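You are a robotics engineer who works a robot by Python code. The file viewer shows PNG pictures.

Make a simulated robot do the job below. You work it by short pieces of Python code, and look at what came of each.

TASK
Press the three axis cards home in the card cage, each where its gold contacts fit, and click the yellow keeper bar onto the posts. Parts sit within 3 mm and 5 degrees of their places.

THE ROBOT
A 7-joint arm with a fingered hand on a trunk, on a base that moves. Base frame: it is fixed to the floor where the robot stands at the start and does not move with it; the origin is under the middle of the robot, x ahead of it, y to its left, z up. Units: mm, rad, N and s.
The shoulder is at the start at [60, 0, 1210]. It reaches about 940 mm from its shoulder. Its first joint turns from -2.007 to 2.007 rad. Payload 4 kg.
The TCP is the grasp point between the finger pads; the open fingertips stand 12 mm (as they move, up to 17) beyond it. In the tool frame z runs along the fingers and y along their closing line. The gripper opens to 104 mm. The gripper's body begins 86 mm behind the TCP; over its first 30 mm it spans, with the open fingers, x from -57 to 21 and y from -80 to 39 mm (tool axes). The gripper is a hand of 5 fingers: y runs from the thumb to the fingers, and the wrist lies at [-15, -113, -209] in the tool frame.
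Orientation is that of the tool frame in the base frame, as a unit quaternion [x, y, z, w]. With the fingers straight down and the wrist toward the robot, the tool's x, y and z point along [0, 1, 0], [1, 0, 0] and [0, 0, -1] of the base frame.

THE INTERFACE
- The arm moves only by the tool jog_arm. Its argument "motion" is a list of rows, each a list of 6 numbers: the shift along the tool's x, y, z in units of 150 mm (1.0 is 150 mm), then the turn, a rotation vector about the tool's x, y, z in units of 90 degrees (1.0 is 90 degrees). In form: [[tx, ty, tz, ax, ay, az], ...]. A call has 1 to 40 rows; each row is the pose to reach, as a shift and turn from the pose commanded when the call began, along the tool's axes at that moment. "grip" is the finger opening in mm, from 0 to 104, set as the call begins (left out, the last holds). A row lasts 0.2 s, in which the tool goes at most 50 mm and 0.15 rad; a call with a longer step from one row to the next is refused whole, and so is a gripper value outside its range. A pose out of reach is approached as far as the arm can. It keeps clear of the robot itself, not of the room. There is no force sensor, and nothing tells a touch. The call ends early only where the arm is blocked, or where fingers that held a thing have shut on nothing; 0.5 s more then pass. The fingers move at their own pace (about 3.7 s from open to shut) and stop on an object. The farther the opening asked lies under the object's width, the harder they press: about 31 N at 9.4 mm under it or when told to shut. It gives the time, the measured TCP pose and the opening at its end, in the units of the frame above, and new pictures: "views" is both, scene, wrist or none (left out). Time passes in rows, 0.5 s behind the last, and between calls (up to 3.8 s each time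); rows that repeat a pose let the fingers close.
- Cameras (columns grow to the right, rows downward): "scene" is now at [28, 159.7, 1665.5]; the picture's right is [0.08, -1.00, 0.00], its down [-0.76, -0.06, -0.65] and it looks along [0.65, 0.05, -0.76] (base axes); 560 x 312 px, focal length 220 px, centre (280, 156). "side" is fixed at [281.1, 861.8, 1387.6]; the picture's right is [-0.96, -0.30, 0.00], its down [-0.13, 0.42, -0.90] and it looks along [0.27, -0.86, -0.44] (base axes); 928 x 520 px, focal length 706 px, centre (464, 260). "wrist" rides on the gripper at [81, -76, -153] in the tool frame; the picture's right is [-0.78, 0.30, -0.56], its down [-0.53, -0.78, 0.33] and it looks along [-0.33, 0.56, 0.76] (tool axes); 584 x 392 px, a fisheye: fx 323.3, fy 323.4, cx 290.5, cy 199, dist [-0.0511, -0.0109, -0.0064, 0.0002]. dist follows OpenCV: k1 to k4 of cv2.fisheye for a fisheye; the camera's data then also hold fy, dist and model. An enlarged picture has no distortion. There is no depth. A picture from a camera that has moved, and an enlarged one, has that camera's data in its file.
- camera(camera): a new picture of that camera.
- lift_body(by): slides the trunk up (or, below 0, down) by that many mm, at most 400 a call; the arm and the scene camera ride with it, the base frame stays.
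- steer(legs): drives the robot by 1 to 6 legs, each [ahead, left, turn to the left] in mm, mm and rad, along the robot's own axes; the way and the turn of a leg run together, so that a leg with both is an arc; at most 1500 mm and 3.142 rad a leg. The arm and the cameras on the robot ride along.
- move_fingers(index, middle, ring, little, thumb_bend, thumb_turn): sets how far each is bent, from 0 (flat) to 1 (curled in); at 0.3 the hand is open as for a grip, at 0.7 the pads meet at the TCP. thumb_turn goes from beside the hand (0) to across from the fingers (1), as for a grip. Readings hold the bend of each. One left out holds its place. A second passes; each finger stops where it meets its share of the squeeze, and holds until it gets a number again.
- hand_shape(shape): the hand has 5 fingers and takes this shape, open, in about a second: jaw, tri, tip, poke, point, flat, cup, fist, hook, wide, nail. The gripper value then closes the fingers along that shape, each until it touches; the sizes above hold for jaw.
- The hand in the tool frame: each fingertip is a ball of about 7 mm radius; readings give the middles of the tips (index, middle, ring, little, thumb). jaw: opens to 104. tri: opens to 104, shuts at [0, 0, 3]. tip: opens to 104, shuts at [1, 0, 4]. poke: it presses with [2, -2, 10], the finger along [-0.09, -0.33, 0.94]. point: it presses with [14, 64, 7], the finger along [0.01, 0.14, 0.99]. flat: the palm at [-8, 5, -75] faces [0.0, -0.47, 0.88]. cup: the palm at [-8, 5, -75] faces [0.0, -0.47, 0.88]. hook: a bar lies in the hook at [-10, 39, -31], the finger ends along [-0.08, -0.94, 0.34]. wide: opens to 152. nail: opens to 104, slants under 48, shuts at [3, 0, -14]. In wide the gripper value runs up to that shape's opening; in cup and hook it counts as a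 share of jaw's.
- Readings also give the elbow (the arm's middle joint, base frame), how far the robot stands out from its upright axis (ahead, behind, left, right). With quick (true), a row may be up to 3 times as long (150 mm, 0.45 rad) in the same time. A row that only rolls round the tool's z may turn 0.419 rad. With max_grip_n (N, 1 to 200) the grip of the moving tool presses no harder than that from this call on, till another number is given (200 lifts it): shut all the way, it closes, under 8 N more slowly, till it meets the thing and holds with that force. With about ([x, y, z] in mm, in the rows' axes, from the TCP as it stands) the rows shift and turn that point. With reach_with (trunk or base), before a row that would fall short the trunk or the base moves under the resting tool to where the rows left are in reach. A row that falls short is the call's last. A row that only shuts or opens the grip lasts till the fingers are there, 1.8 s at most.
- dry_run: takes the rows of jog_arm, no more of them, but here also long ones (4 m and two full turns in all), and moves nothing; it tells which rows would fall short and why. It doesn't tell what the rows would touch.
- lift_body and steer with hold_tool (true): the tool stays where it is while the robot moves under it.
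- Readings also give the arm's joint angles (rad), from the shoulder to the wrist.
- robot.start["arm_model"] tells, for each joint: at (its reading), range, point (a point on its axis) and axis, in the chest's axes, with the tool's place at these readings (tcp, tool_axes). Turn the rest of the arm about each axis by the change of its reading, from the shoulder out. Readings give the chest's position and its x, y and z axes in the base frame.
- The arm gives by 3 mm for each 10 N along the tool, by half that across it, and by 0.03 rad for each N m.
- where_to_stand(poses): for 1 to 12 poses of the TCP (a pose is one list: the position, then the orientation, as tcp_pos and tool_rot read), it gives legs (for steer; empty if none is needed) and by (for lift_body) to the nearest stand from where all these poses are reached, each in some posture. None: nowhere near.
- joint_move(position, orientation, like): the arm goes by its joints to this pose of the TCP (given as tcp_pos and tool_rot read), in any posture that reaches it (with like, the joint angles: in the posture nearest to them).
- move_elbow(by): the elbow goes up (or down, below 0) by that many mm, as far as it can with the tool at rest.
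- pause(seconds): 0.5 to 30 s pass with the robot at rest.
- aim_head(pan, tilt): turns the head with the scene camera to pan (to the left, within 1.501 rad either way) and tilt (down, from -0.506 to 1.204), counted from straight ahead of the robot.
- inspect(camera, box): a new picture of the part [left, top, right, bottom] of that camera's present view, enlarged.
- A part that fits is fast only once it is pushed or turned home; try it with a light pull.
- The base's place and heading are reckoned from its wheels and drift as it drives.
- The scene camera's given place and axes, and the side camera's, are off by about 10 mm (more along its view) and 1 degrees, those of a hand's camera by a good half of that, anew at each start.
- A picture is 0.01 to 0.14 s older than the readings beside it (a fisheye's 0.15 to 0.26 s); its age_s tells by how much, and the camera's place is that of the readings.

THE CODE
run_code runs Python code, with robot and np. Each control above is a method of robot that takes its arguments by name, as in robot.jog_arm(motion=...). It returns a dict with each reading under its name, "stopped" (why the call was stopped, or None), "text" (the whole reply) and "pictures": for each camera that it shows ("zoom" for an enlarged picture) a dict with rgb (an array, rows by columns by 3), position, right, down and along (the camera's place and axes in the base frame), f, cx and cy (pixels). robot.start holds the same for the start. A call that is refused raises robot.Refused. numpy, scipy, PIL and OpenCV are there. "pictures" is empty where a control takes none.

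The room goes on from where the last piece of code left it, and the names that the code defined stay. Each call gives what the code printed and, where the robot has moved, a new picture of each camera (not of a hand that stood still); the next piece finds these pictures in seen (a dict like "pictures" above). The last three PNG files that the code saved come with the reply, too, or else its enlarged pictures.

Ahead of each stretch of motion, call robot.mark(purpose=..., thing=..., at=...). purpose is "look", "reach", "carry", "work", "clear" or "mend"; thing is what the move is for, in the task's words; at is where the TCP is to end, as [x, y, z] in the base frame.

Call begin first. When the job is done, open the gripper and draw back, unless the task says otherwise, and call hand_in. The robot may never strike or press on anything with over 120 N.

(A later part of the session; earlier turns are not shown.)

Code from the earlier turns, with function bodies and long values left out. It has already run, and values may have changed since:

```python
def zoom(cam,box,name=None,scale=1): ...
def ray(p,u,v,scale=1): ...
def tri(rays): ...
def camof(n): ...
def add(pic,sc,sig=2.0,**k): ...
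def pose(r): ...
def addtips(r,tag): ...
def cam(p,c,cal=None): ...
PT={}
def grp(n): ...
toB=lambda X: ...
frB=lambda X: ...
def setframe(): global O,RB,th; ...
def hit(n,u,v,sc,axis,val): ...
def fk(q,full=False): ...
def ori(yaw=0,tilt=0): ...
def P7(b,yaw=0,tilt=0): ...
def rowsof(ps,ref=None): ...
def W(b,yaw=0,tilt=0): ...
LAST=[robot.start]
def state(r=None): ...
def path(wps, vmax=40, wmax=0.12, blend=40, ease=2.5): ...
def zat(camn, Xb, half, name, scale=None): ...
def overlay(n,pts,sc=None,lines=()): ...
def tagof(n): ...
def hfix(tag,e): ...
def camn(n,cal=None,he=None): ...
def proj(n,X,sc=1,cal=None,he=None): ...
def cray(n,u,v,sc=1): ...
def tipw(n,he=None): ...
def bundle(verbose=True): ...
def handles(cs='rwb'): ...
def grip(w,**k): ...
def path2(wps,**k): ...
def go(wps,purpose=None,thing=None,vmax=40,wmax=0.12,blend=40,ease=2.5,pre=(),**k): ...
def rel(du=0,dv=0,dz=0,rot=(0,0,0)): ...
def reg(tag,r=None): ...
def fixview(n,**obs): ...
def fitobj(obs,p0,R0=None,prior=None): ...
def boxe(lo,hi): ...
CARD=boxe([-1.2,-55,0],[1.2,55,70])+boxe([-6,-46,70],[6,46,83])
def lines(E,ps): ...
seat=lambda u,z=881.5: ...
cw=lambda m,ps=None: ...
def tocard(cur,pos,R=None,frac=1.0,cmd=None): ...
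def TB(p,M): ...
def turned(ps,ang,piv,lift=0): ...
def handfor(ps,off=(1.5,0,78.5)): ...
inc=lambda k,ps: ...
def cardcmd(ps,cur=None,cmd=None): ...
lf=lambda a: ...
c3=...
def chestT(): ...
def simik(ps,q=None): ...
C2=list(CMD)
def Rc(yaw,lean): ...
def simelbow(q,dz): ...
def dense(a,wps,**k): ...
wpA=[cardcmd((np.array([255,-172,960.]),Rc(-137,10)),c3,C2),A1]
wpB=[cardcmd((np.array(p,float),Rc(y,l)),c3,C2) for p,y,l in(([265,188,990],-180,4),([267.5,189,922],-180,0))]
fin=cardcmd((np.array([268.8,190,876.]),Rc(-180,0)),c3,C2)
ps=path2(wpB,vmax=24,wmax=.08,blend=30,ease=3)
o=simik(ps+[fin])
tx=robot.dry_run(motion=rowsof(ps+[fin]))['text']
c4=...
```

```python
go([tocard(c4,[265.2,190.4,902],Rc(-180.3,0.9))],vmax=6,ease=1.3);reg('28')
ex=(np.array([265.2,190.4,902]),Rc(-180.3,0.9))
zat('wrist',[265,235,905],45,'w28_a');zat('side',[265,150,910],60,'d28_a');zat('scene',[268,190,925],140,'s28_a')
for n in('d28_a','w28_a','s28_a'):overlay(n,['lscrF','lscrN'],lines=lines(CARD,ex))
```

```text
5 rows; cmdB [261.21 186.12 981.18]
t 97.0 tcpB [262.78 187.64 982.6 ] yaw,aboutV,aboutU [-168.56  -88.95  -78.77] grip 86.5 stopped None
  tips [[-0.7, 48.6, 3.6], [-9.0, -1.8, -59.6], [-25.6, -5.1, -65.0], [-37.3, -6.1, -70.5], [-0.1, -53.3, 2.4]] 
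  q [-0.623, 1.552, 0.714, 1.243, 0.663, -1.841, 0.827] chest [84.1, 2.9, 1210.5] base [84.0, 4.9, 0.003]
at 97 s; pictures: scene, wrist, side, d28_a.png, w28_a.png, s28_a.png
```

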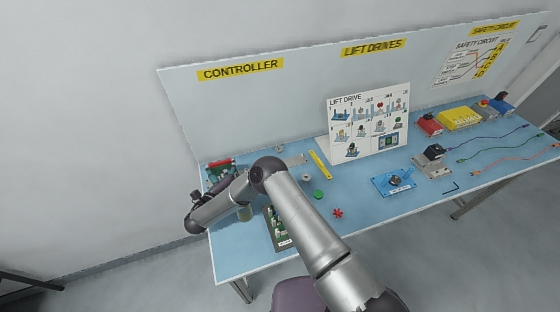

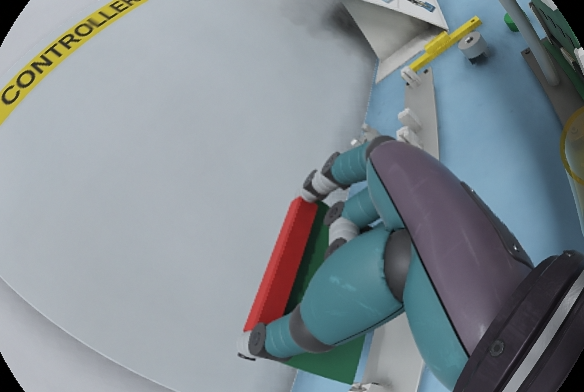

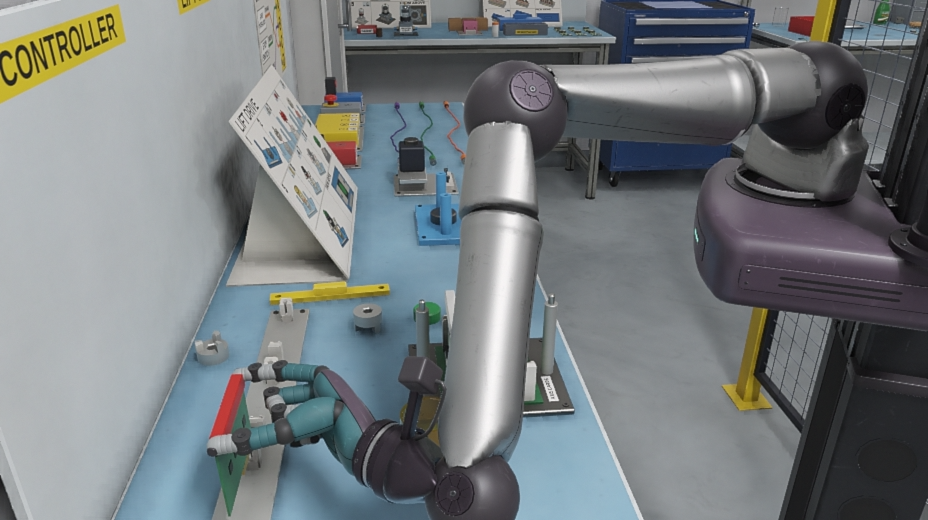

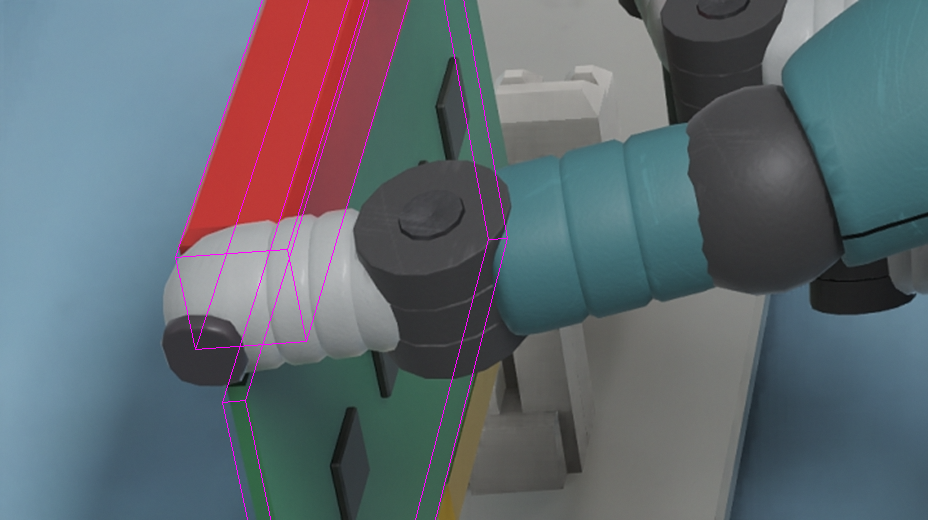

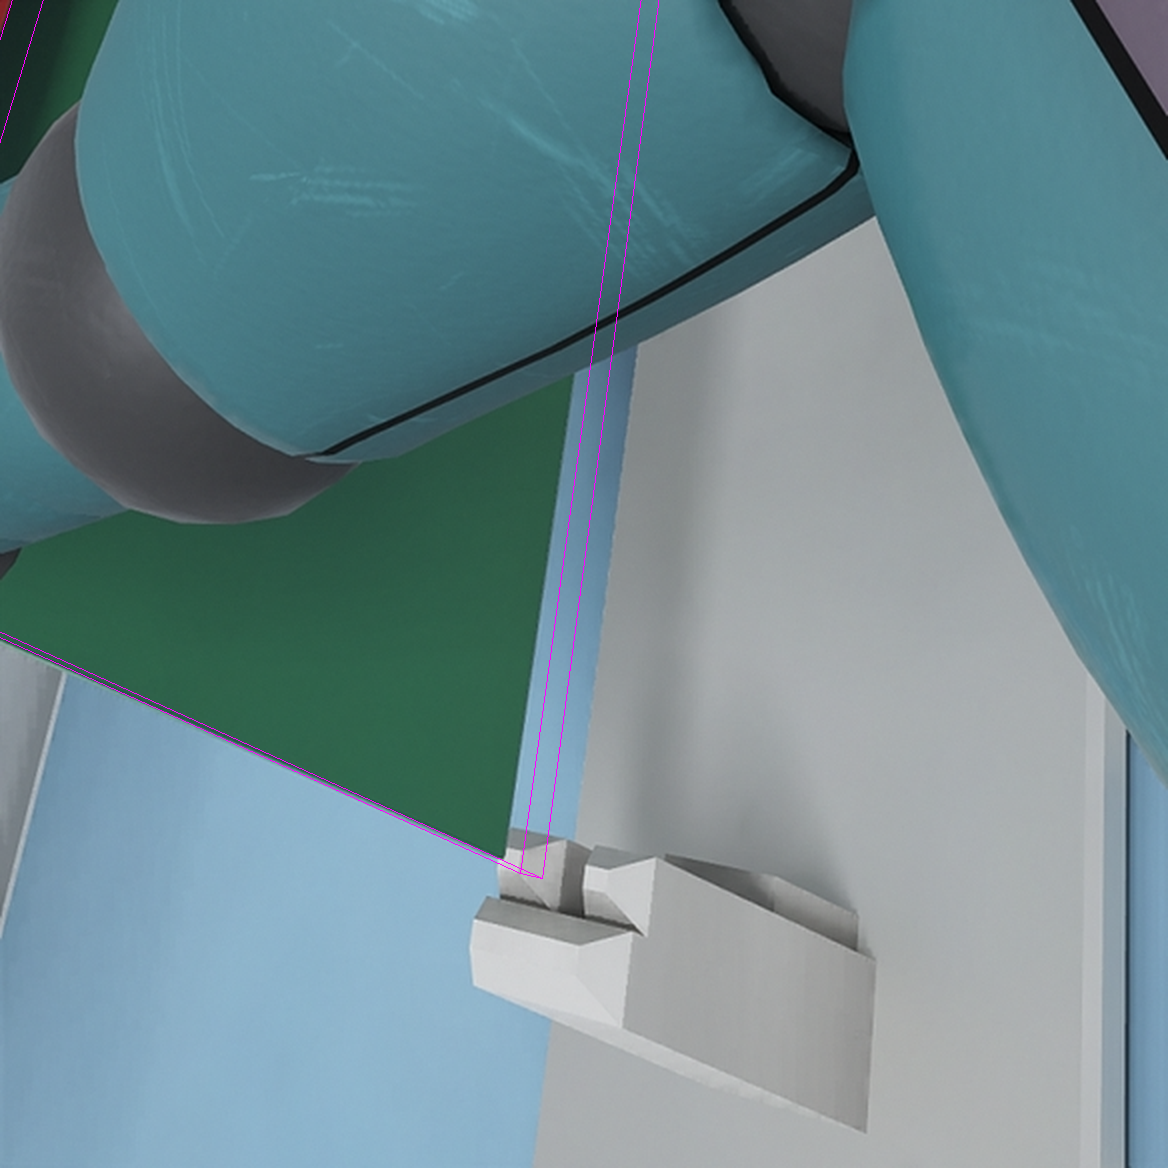

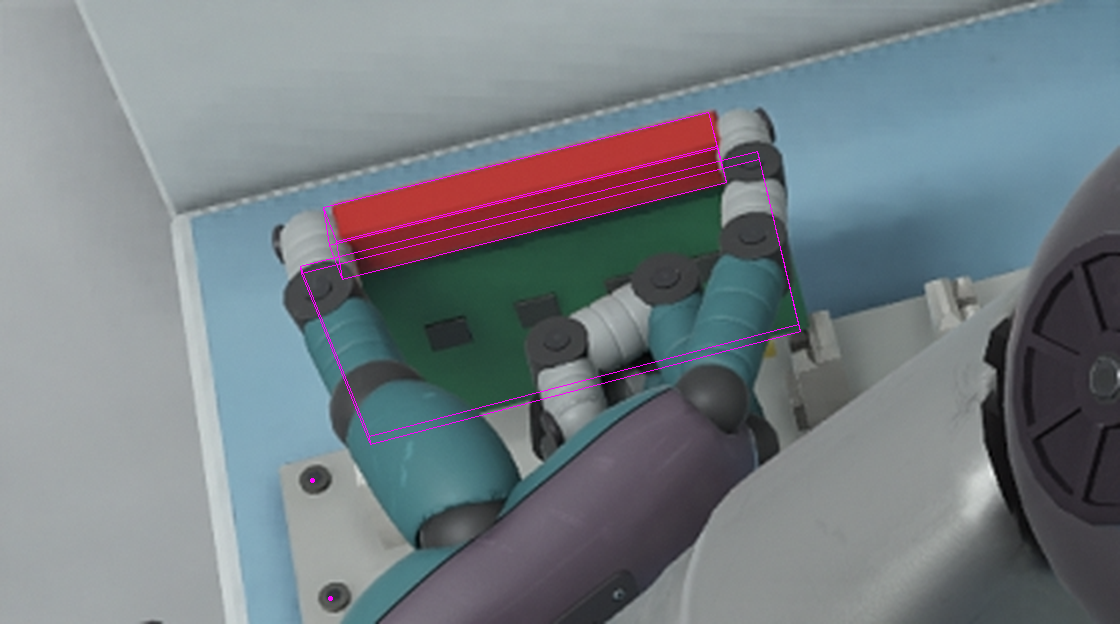

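```python
go([],pre=[rel(0,0.9,-z) for z in(1,3,5.5,8,10.5,13,15)]);reg('29')
zat('wrist',[265,235,905],45,'w29_a');zat('side',[265,150,910],80,'d29_a');zat('scene',[268,190,915],140,'s29_a')
```

```text
7 rows; cmdB [261.21 187.02 966.18]
t 98.6 tcpB [263.06 189.58 967.3 ] yaw,aboutV,aboutU [178.44 -88.95 -91.82] grip 86.5 stopped None
  tips [[-0.7, 48.6, 3.6], [-9.0, -1.8, -59.6], [-25.6, -5.1, -65.0], [-37.3, -6.1, -70.5], [-0.1, -53.3, 2.4]] 
  q [-0.635, 1.585, 0.705, 1.21, 0.656, -1.834, 0.836] chest [84.1, 3.0, 1210.5] base [84.0, 4.9, 0.003]
at 99 s; pictures: scene, wrist, side, w29_a.png, d29_a.png, s29_a.png
```

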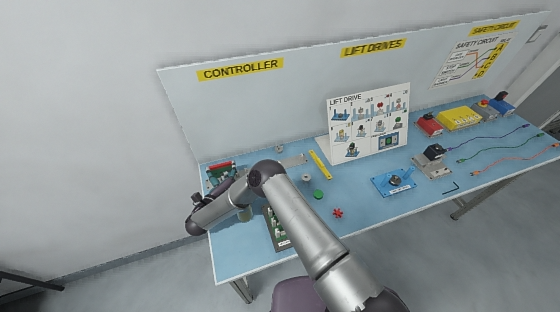

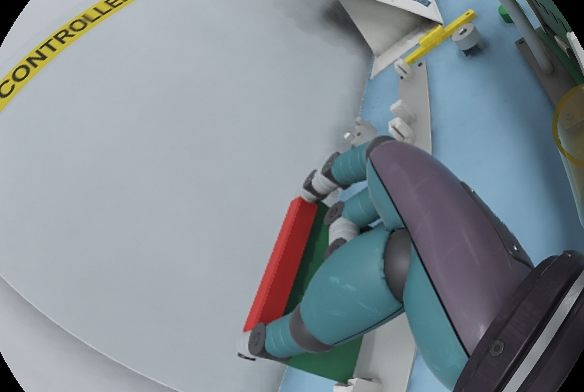

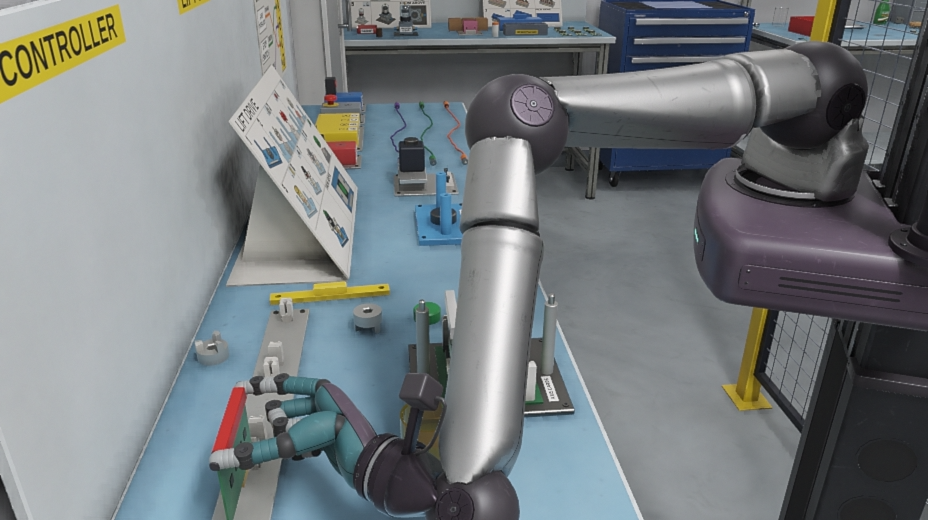

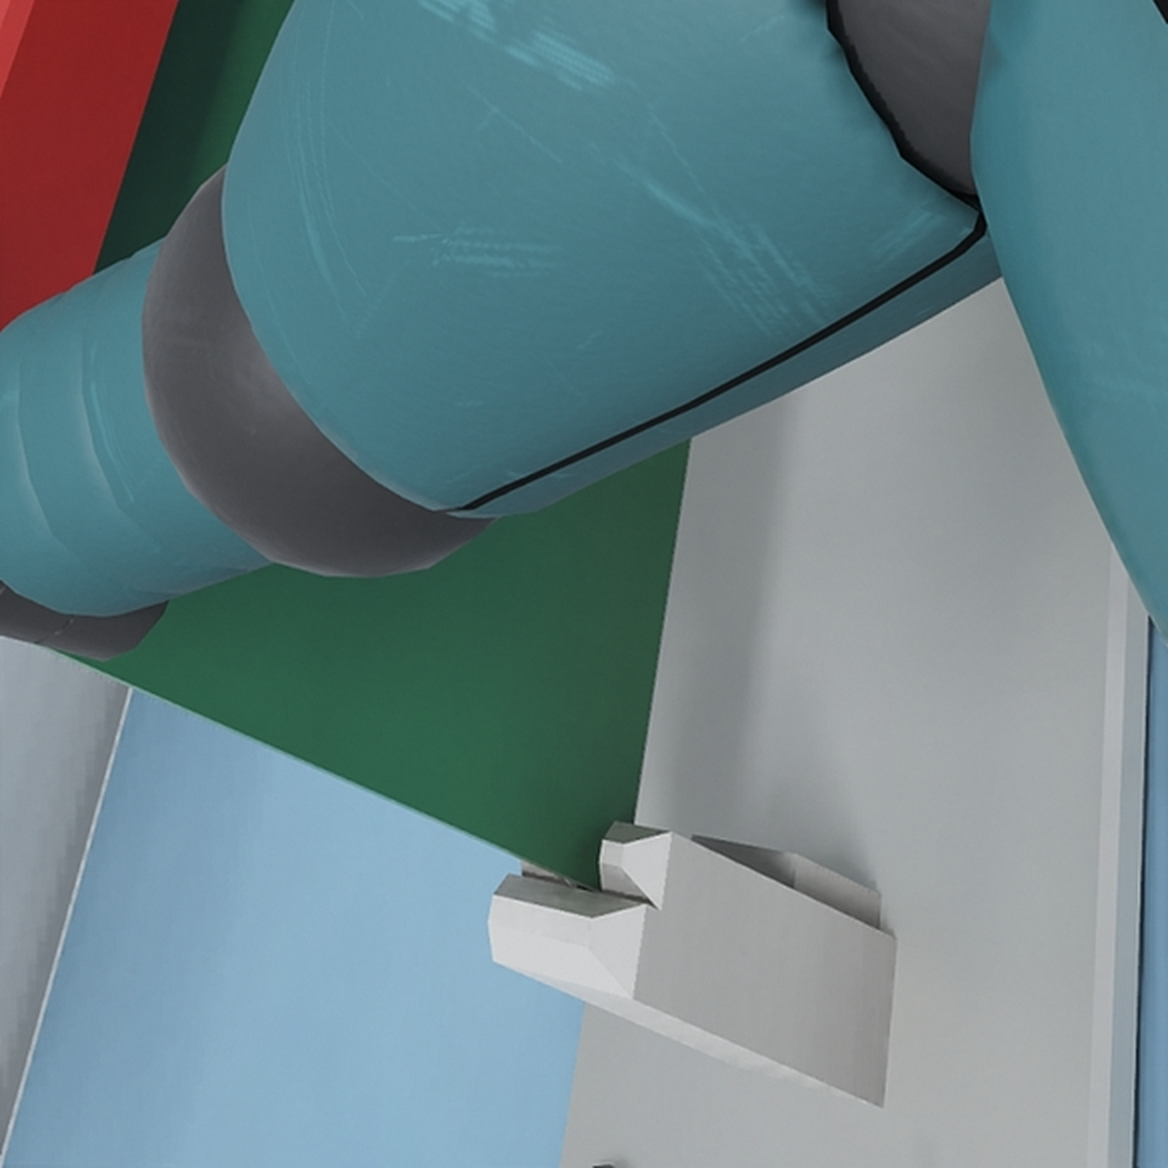

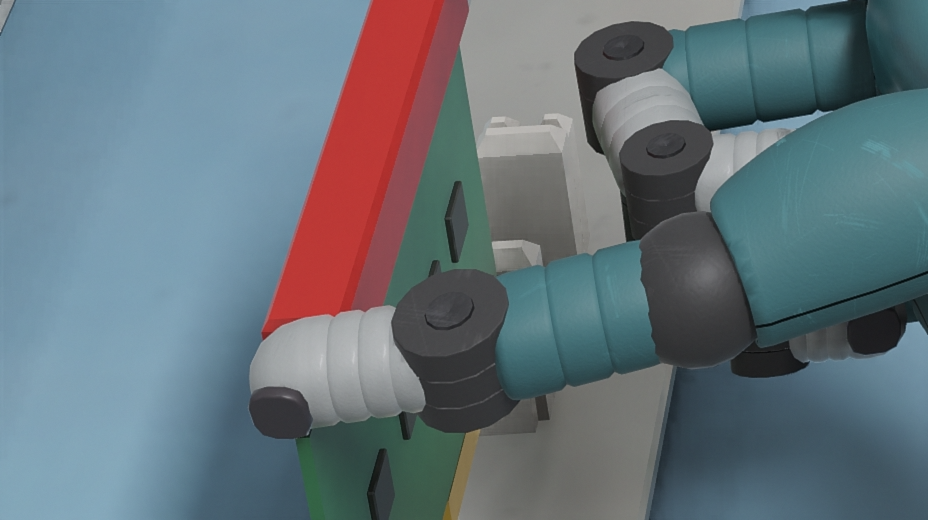

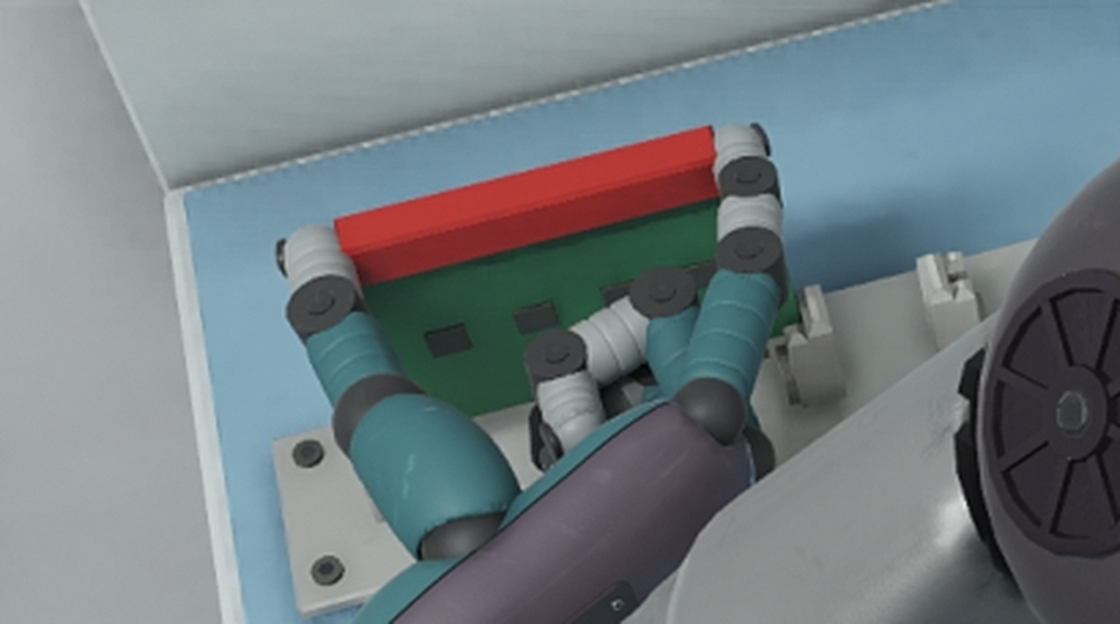

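```python
go([],pre=[rel(0.5,-0.3,-z) for z in(2,5,8,10,11.3)])
go([],pre=[rel()]*3+[rel(-1,0,1),rel(-3,0,5),rel(-7,0,13),rel(-12,0,24)],grip=104)
zat('scene',[268,190,915],140,'s30_a')
print('elbow',toB(LAST[0]['elbow']))
P1=W([266,188,1005])
for nm,wps in {'direct':[rel(-10,0,25),P1]}.items():
    ps=path2(wps,vmax=35,wmax=.13);o=simik(ps+[W([269,188,957])])
    for x,p in zip(o[::2],ps[::2]):print(*x,toB(p[0]))
    print(o[-1])
    for sg in(-1,1):
        pp=dense(W([269,188,957]),[W([260,188,1040],0),W([190,150,1095],sg*50),W([50,50,1100],sg*140),W([-41,2,1090],sg*180),W([-41,2,955],sg*180)],vmax=45,wmax=.25)
        o4=simik(pp,o[-1][0]);Q=np.array([x[0] for x in o4]);print(sg,'cage',*o4[-1],'\n   min',Q.min(0),'max',Q.max(0),'elbow zmin',min(x[1][2] for x in o4))
        print(robot.dry_run(motion=rowsof(ps[::2]+[W([269,188,957])]+pp))['text'][:200])
```

```text
5 rows; cmdB [261.71 186.72 954.88]
t 99.9 tcpB [261.96 190.05 955.3 ] yaw,aboutV,aboutU [-179.07  -88.97  -89.15] grip 86.5 stopped None
  tips [[-0.7, 48.6, 3.6], [-9.0, -1.8, -59.6], [-25.6, -5.1, -65.0], [-37.3, -6.1, -70.5], [-0.1, -53.3, 2.4]] 
  q [-0.642, 1.613, 0.698, 1.182, 0.651, -1.826, 0.845] chest [84.0, 3.0, 1210.5] base [84.0, 4.9, 0.003]
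7 rows; cmdB [249.71 186.72 978.88]
t 102.7 tcpB [250.48 188.08 978.3 ] yaw,aboutV,aboutU [-162.5   -88.83  -72.6 ] grip 101.8 stopped None
  tips [[0.6, 57.4, 2.5], [-7.9, -3.1, -47.7], [-25.2, -7.3, -54.4], [-36.1, -9.1, -62.0], [0.7, -59.9, 1.4]] 
  q [-0.621, 1.552, 0.716, 1.279, 0.668, -1.869, 0.846] chest [83.9, 2.8, 1210.5] base [84.0, 4.9, 0.003]
elbow [ -10.93   65.9  1218.5 ]
[-0.61  1.53  0.72  1.31  0.67 -1.89  0.85] [ -11.08   64.74 1224.09] [ 38.81 304.24 973.72] [245.82 186.72 988.61]
[-0.57  1.43  0.7   1.46  0.66 -1.83  0.75] [ -11.22   50.2  1257.46] [ 23.81 283.7  999.04] [ 241.7   186.82 1003.96]
[-0.52  1.33  0.65  1.59  0.63 -1.69  0.59] [ -15.43   32.71 1293.09] [  15.78  250.86 1021.11] [ 244.94  186.98 1004.1 ]
[-0.47  1.22  0.62  1.69  0.61 -1.5   0.41] [ -24.69   15.19 1329.38] [  16.31  220.65 1048.95] [ 248.18  187.13 1004.24]
[-0.42  1.12  0.6   1.75  0.61 -1.28  0.2 ] [ -38.4    -0.82 1363.66] [  25.59  195.1  1080.72] [ 251.42  187.29 1004.38]
[-0.39  1.02  0.58  1.75  0.65 -1.03 -0.04] [ -54.47  -11.74 1393.16] [  43.22  175.94 1114.28] [ 254.66  187.45 1004.52]
[-0.39  0.94  0.54  1.71  0.79 -0.77 -0.34] [ -69.8   -12.38 1416.14] [  68.23  164.45 1147.41] [ 257.9   187.61 1004.65]
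[-0.44  0.88  0.45  1.61  1.1  -0.52 -0.79] [ -82.21    3.04 1431.97] [  99.17  161.41 1177.89] [ 261.14  187.76 1004.79]
[-0.49  0.88  0.39  1.48  1.69 -0.44 -1.55] [ -82.99   14.56 1432.01] [ 134.18  167.02 1203.69] [ 264.38  187.92 1004.93]
[-0.44  0.93  0.49  1.39  1.87 -0.54 -1.89] [ -72.89    1.68 1420.12] [ 152.54  172.99 1214.28] [ 266.  188. 1005.]
(array([-0.48,  1.01,  0.42,  1.37,  1.77, -0.47, -1.77]), array([ -57.24,   16.46, 1395.97]), array([ 155.55,  172.99, 1166.28]))
-1 cage [-0.38  0.77  0.1   1.82  3.12 -1.2   0.09] [-109.45  -12.2  1461.87] [  72.51   16.91 1164.24] 
   min [-0.65  0.5   0.1   1.38  1.8  -1.64 -1.91] max [-0.38  0.99  0.52  1.83  3.14 -0.49  0.09] elbow zmin 1403.3622472926063
every row is in reach
fingertips at the last pose, as now bent (base frame): [[374.0, 114.0, 952.0], [427.0, 146.0, 1003.0], [423.0, 162.0, 1010.0], [421.0, 173.0, 1017.0], [482.0, 160.0, 953.0]]
1 cage [ 0.45  1.59  1.45  1.82  2.06 -1.81 -5.27] [-121.94 -271.26 1204.86] [  72.55   16.93 1164.21] 
   min [-0.47  0.82  0.44  1.38  1.8  -1.97 -5.27] max [ 0.46  1.59  1.66  1.83  2.44 -0.48 -1.8 ] elbow zmin 1204.8627199100931
would fall short: row 21 (row 21: the arm would meet the robot's body; short by 15.0 mm and 3.403 rad; another posture of the arm reaches the last pose; with reach_with the robot looks for a place fro
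at 103 s; pictures: scene, wrist, side, s30_a.png
```

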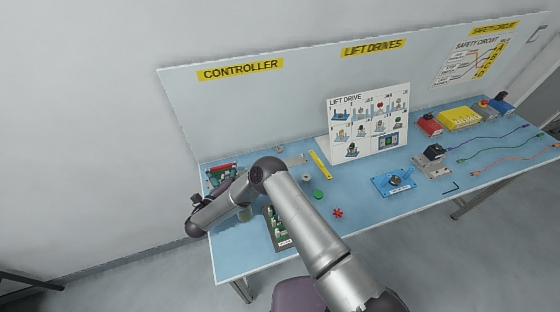

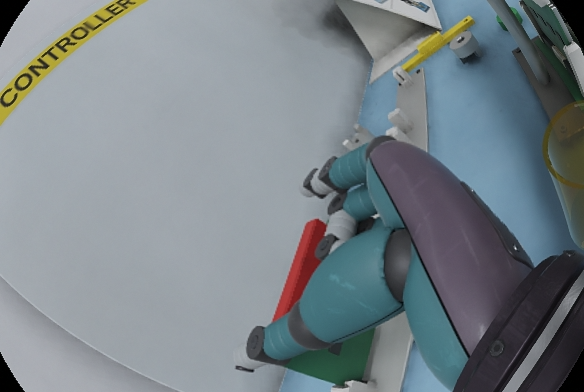

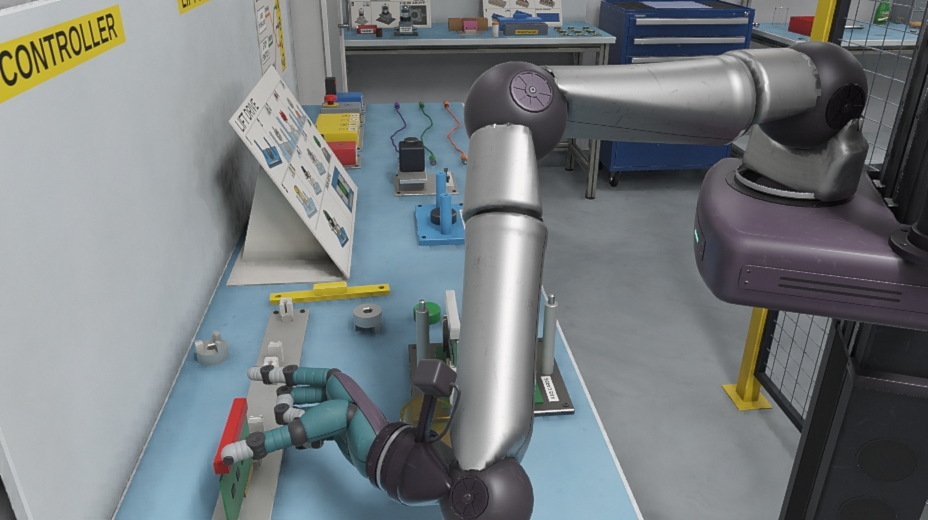

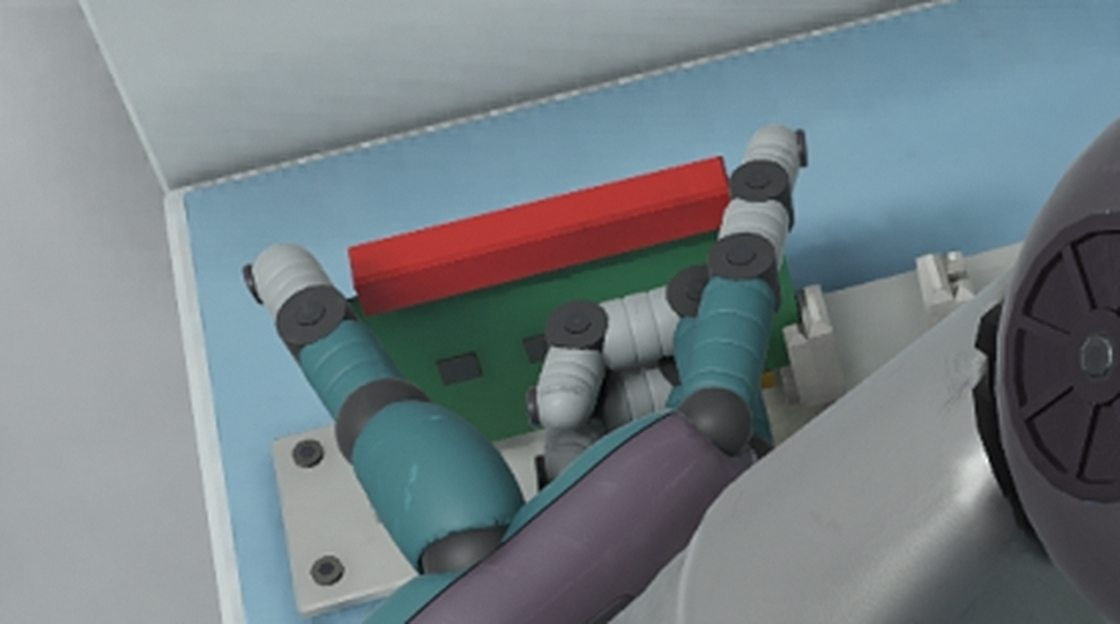

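```python
fixview('s30_a',lscrF=(307,453),lscrN=(327,569))
print(hit('s30_a',349,248,2,2,958.3),hit('s30_a',722,156,2,2,958.3),' blue was',hit('s_blue',276,213,2,2,958.3),hit('s_blue',718,107,2,2,958.3))
robot.mark(purpose='reach',thing='red axis card',at=[float(x) for x in frB([269.5,188,956.5])])
LAST[0]=robot.hand_shape(shape='tri')
go([rel(-10,0,30),W([267,187,1005]),W([269,187,985])],vmax=35,wmax=.13,grip=29,blend=25)
reg('31');print('elbow',toB(LAST[0]['elbow']))
zat('side',[269,190,970],70,'d31_a');zat('wrist',[269,205,945],75,'w31_a')
for n in('d31_a','w31_a'):overlay(n,['T31','I31','M31','bNL','bFL','bNRb','bFR','lscrF','lscrN'])
```

```text
shift s30_a [[ 2.2  -2.35]
 [ 3.91 -3.51]]
[272.37 235.44 958.3 ] [271.34 144.04 958.3 ]  blue was [275.39 235.13 958.3 ] [275.16 143.68 958.3 ]
20 rows; cmdB [269. 187. 985.]
t 108.1 tcpB [270.44 187.76 984.3 ] yaw,aboutV,aboutU [ 0.29 -0.16 -0.03] grip 29.7 stopped None
  tips [[9.5, 20.7, 4.0], [-8.9, 20.9, 3.6], [-25.2, -7.3, -54.4], [-36.1, -9.1, -62.0], [-0.2, -22.6, 2.9]] 
  q [-0.45, 0.969, 0.475, 1.375, 1.824, -0.518, -1.848] chest [84.2, 2.5, 1210.6] base [84.0, 4.9, 0.003]
elbow [ -66.09    3.92 1407.7 ]
at 108 s; pictures: scene, wrist, side, d31_a.png, w31_a.png
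```

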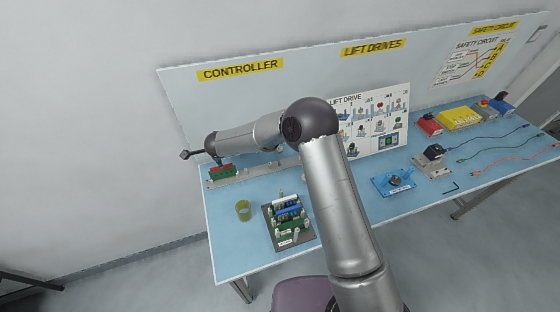

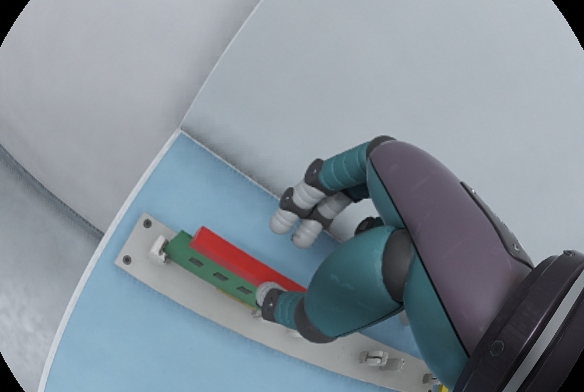

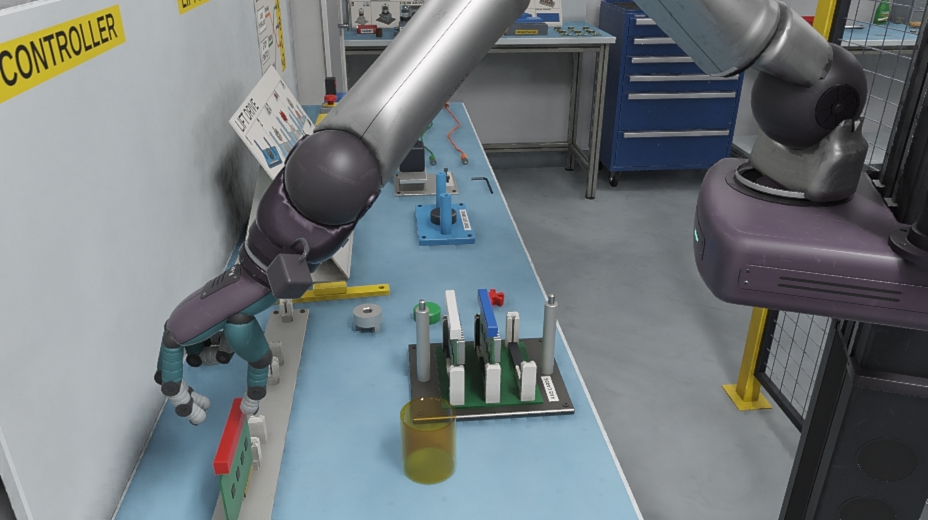

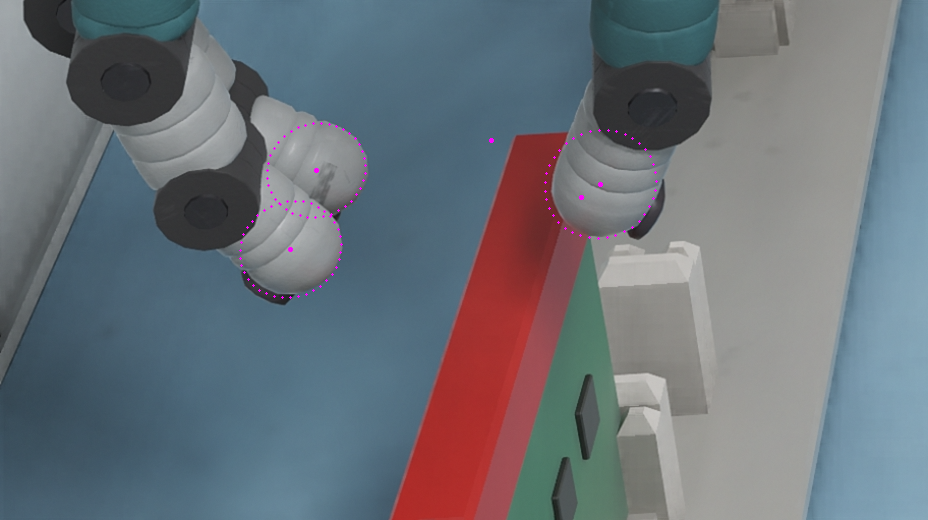

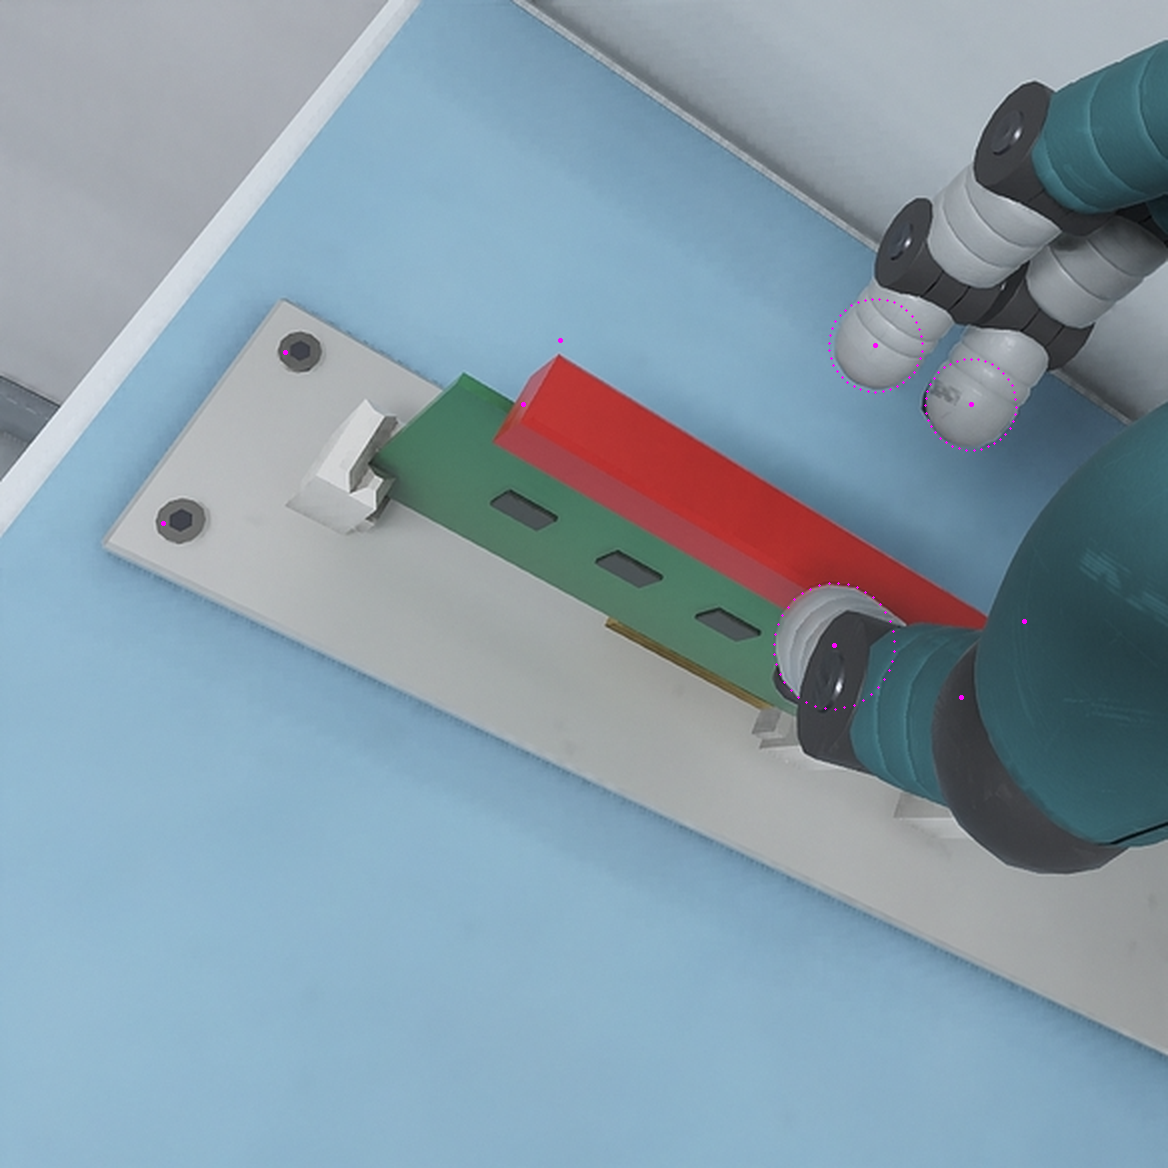

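```python
go([W([265.7,180.3,970]),W([265.7,180.3,956.7])],vmax=12,ease=1.3,blend=6)
if abs(toB(LAST[0]['tcp_pos'])-[267,181,956]).max()<1.8:
    grip(0,max_grip_n=10)
    if 4.5<LAST[0]['grip_width']<9.5:
        go([],'carry','red axis card',pre=[rel(dz=z) for z in(2,5,9,13,17,21,25,29,32)])
reg('32')
zat('side',[266,185,960],110,'d32_a');zat('wrist',toB(LAST[0]['tcp_pos'])+[0,12,-12],65,'w32_a')
```

```text
4 rows; cmdB [265.7 180.3 956.7]
t 109.4 tcpB [268.31 181.71 958.6 ] yaw,aboutV,aboutU [ 0.19 -0.16 -0.03] grip 29.7 stopped None
  tips [[9.5, 20.7, 4.0], [-8.9, 20.9, 3.6], [-25.2, -7.3, -54.4], [-36.1, -9.1, -62.0], [-0.2, -22.6, 2.9]] 
  q [-0.466, 1.002, 0.426, 1.393, 1.749, -0.468, -1.756] chest [84.3, 2.6, 1210.6] base [84.0, 4.9, 0.003]
at 109 s; pictures: scene, wrist, side, d32_a.png, w32_a.png
```

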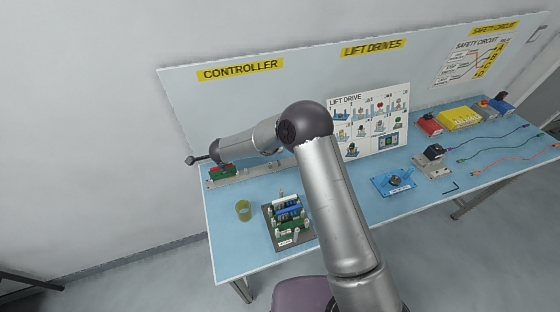

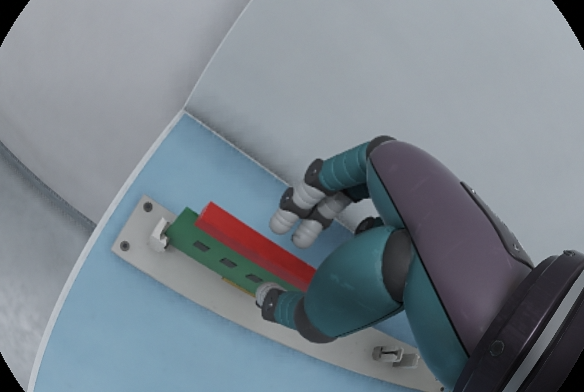

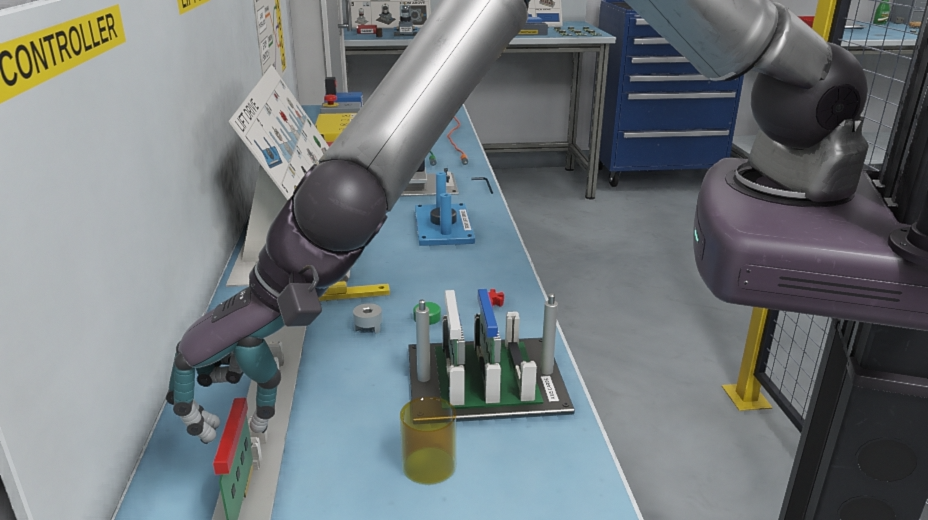

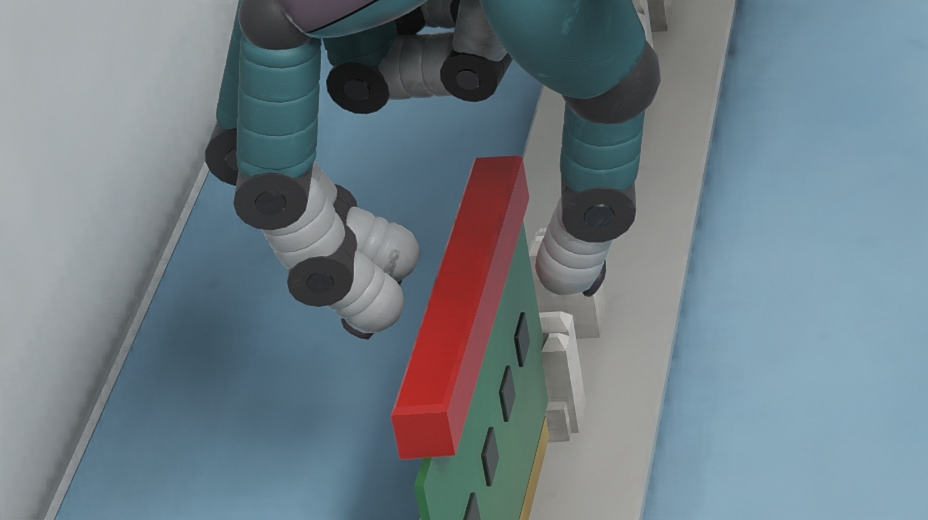

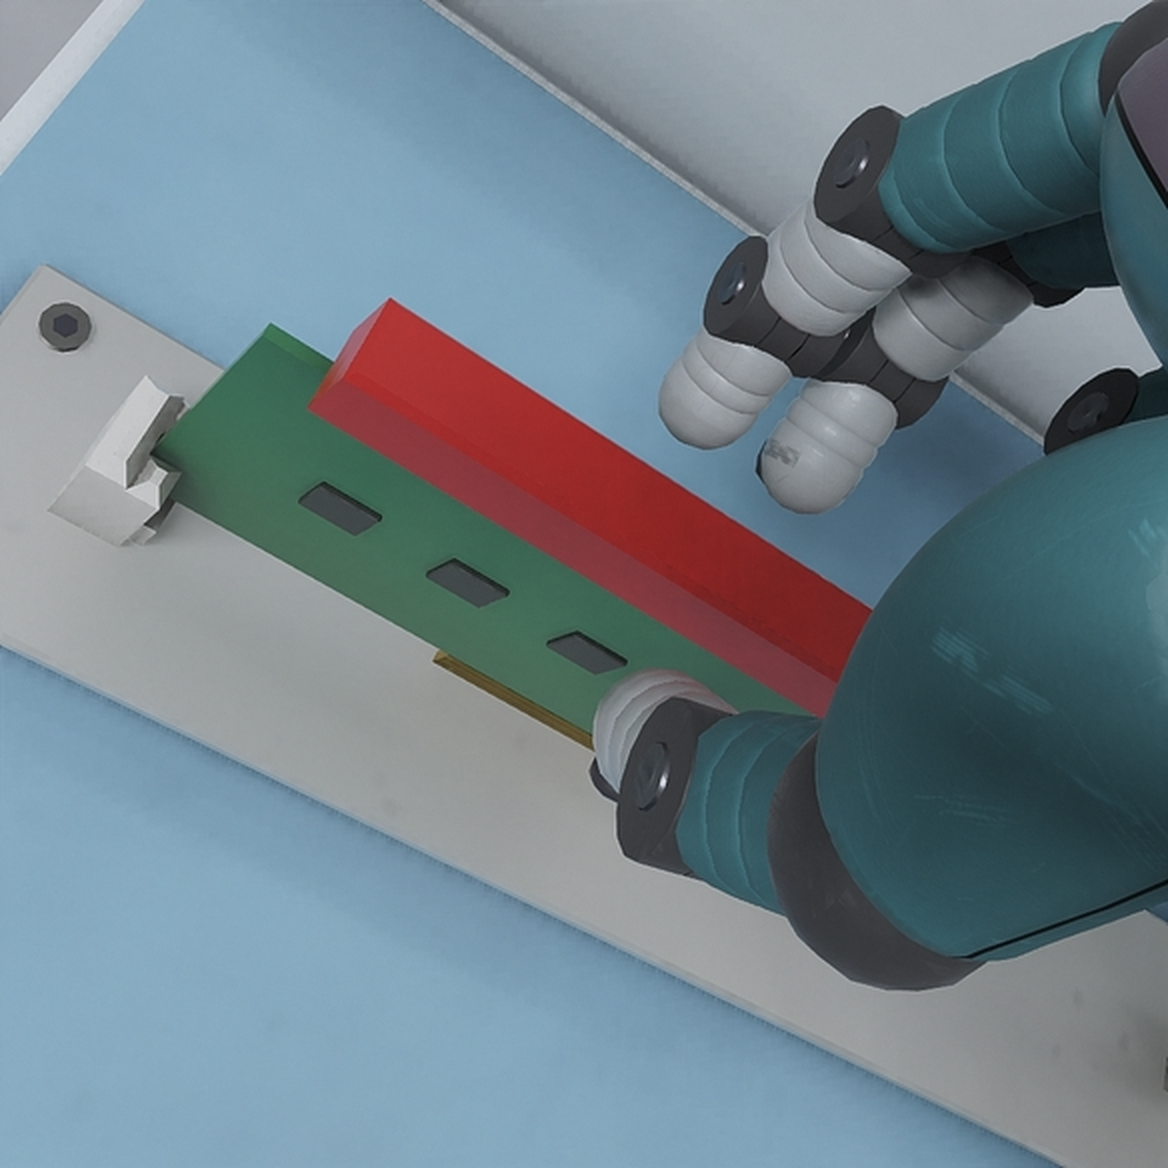

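```python
PT['lscrF']=tri([cray('s_blue',221,492,2),cray('w27_a',564,1053,2)])[0]
r0=(np.array([265.2,189.7,875.4]),Rc(-180.3,0.6))
for k,m in {'q1':[-6,-46,83],'q2':[6,-46,70],'q3':[-1.2,-55,70]}.items():PT[k]=frB(cw(m,r0))
fixview('w32_a',lscrF=(65,325),q1=(389,297),q2=(308,410),q3=(271,323))
for nm,a in {'I':[cray('d32_a',373,302),cray('w32_a',711,398,2)],'M':[cray('d32_a',390,252),cray('w32_a',810,463,2)],'T':[cray('d32_a',569,263),cray('w32_a',662,738,2)],'q1':[cray('d32_a',391,415),cray('w32_a',389,297,2)],'q2':[cray('d32_a',454,455),cray('w32_a',308,410,2)]}.items():
    x,e=tri(a);print(nm,toB(x),e)
```

```text
hand err [-0.28  0.01  1.27] [ 0.11 -0.    0.01] res 3.0393948117071545
I [286.73 191.7  954.86] [0.1, 0.1]
M [286.13 174.83 955.94] [0.0, 0.0]
T [243.31 181.34 954.44] [0.1, 0.1]
q1 [272.45 235.87 958.59] [0.5, 0.5]
q2 [260.69 235.69 945.89] [0.5, 0.5]
at 109 s; pictures: none, as the robot has not moved
```

```python
go([],pre=[rel(du=0.5,dz=-2.6)]*7,grip=0,max_grip_n=10)
if 4.5<LAST[0]['grip_width']<9.5 and abs(LAST[0]['tcp_pos'][2]-955.8)<2:
    go([],'carry','red axis card',pre=[rel(dz=z) for z in(2,5,9,13,17,21,25,29,32)])
reg('33')
zat('side',[266,185,960],110,'d33_a');zat('wrist',toB(LAST[0]['tcp_pos'])+[0,12,-12],65,'w33_a')
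wp=[W([258,180,1040],0),W([190,150,1095],-50),W([50,50,1100],-140),W([-41,8,1092],-180),W([-41,8,1075],-180)]
ps=path2(wp,vmax=24,wmax=0.115,blend=25,ease=3);print(len(ps))
print(robot.dry_run(motion=rowsof(ps+[W([-41,8,1018],-184),W([-41,8,950],-184)]))['text'])
```

```text
7 rows; cmdB [266.2 180.3 954.1]
t 111.4 tcpB [267.36 181.03 954.9 ] yaw,aboutV,aboutU [ 0.19 -0.16 -0.03] grip 5.0 stopped None
  tips [[9.3, 9.0, 4.1], [-8.6, 8.8, 4.0], [-25.1, -6.8, -61.4], [-36.1, -8.2, -67.2], [0.4, -12.4, 2.5]] 
  q [-0.469, 1.007, 0.421, 1.389, 1.742, -0.464, -1.747] chest [84.3, 2.5, 1210.6] base [84.0, 4.9, 0.003]
9 rows; cmdB [266.2 180.3 986.1]
t 113.7 tcpB [267.45 181.75 987.3 ] yaw,aboutV,aboutU [ 0.19 -0.16 -0.03] grip 6.1 stopped None
  tips [[9.3, 9.0, 4.1], [-8.6, 8.8, 4.0], [-24.7, -4.5, -64.4], [-36.7, -5.8, -71.0], [0.4, -12.4, 2.5]] 
  q [-0.433, 0.956, 0.482, 1.398, 1.81, -0.513, -1.838] chest [84.3, 2.5, 1210.6] base [84.0, 4.9, 0.003]
33
every row is in reach
fingertips at the last pose, as now bent (base frame): [[419.0, 131.0, 946.0], [413.0, 147.0, 946.0], [421.0, 167.0, 1015.0], [418.0, 179.0, 1020.0], [436.0, 146.0, 947.0]]
at 114 s; pictures: scene, wrist, side, d33_a.png, w33_a.png
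```

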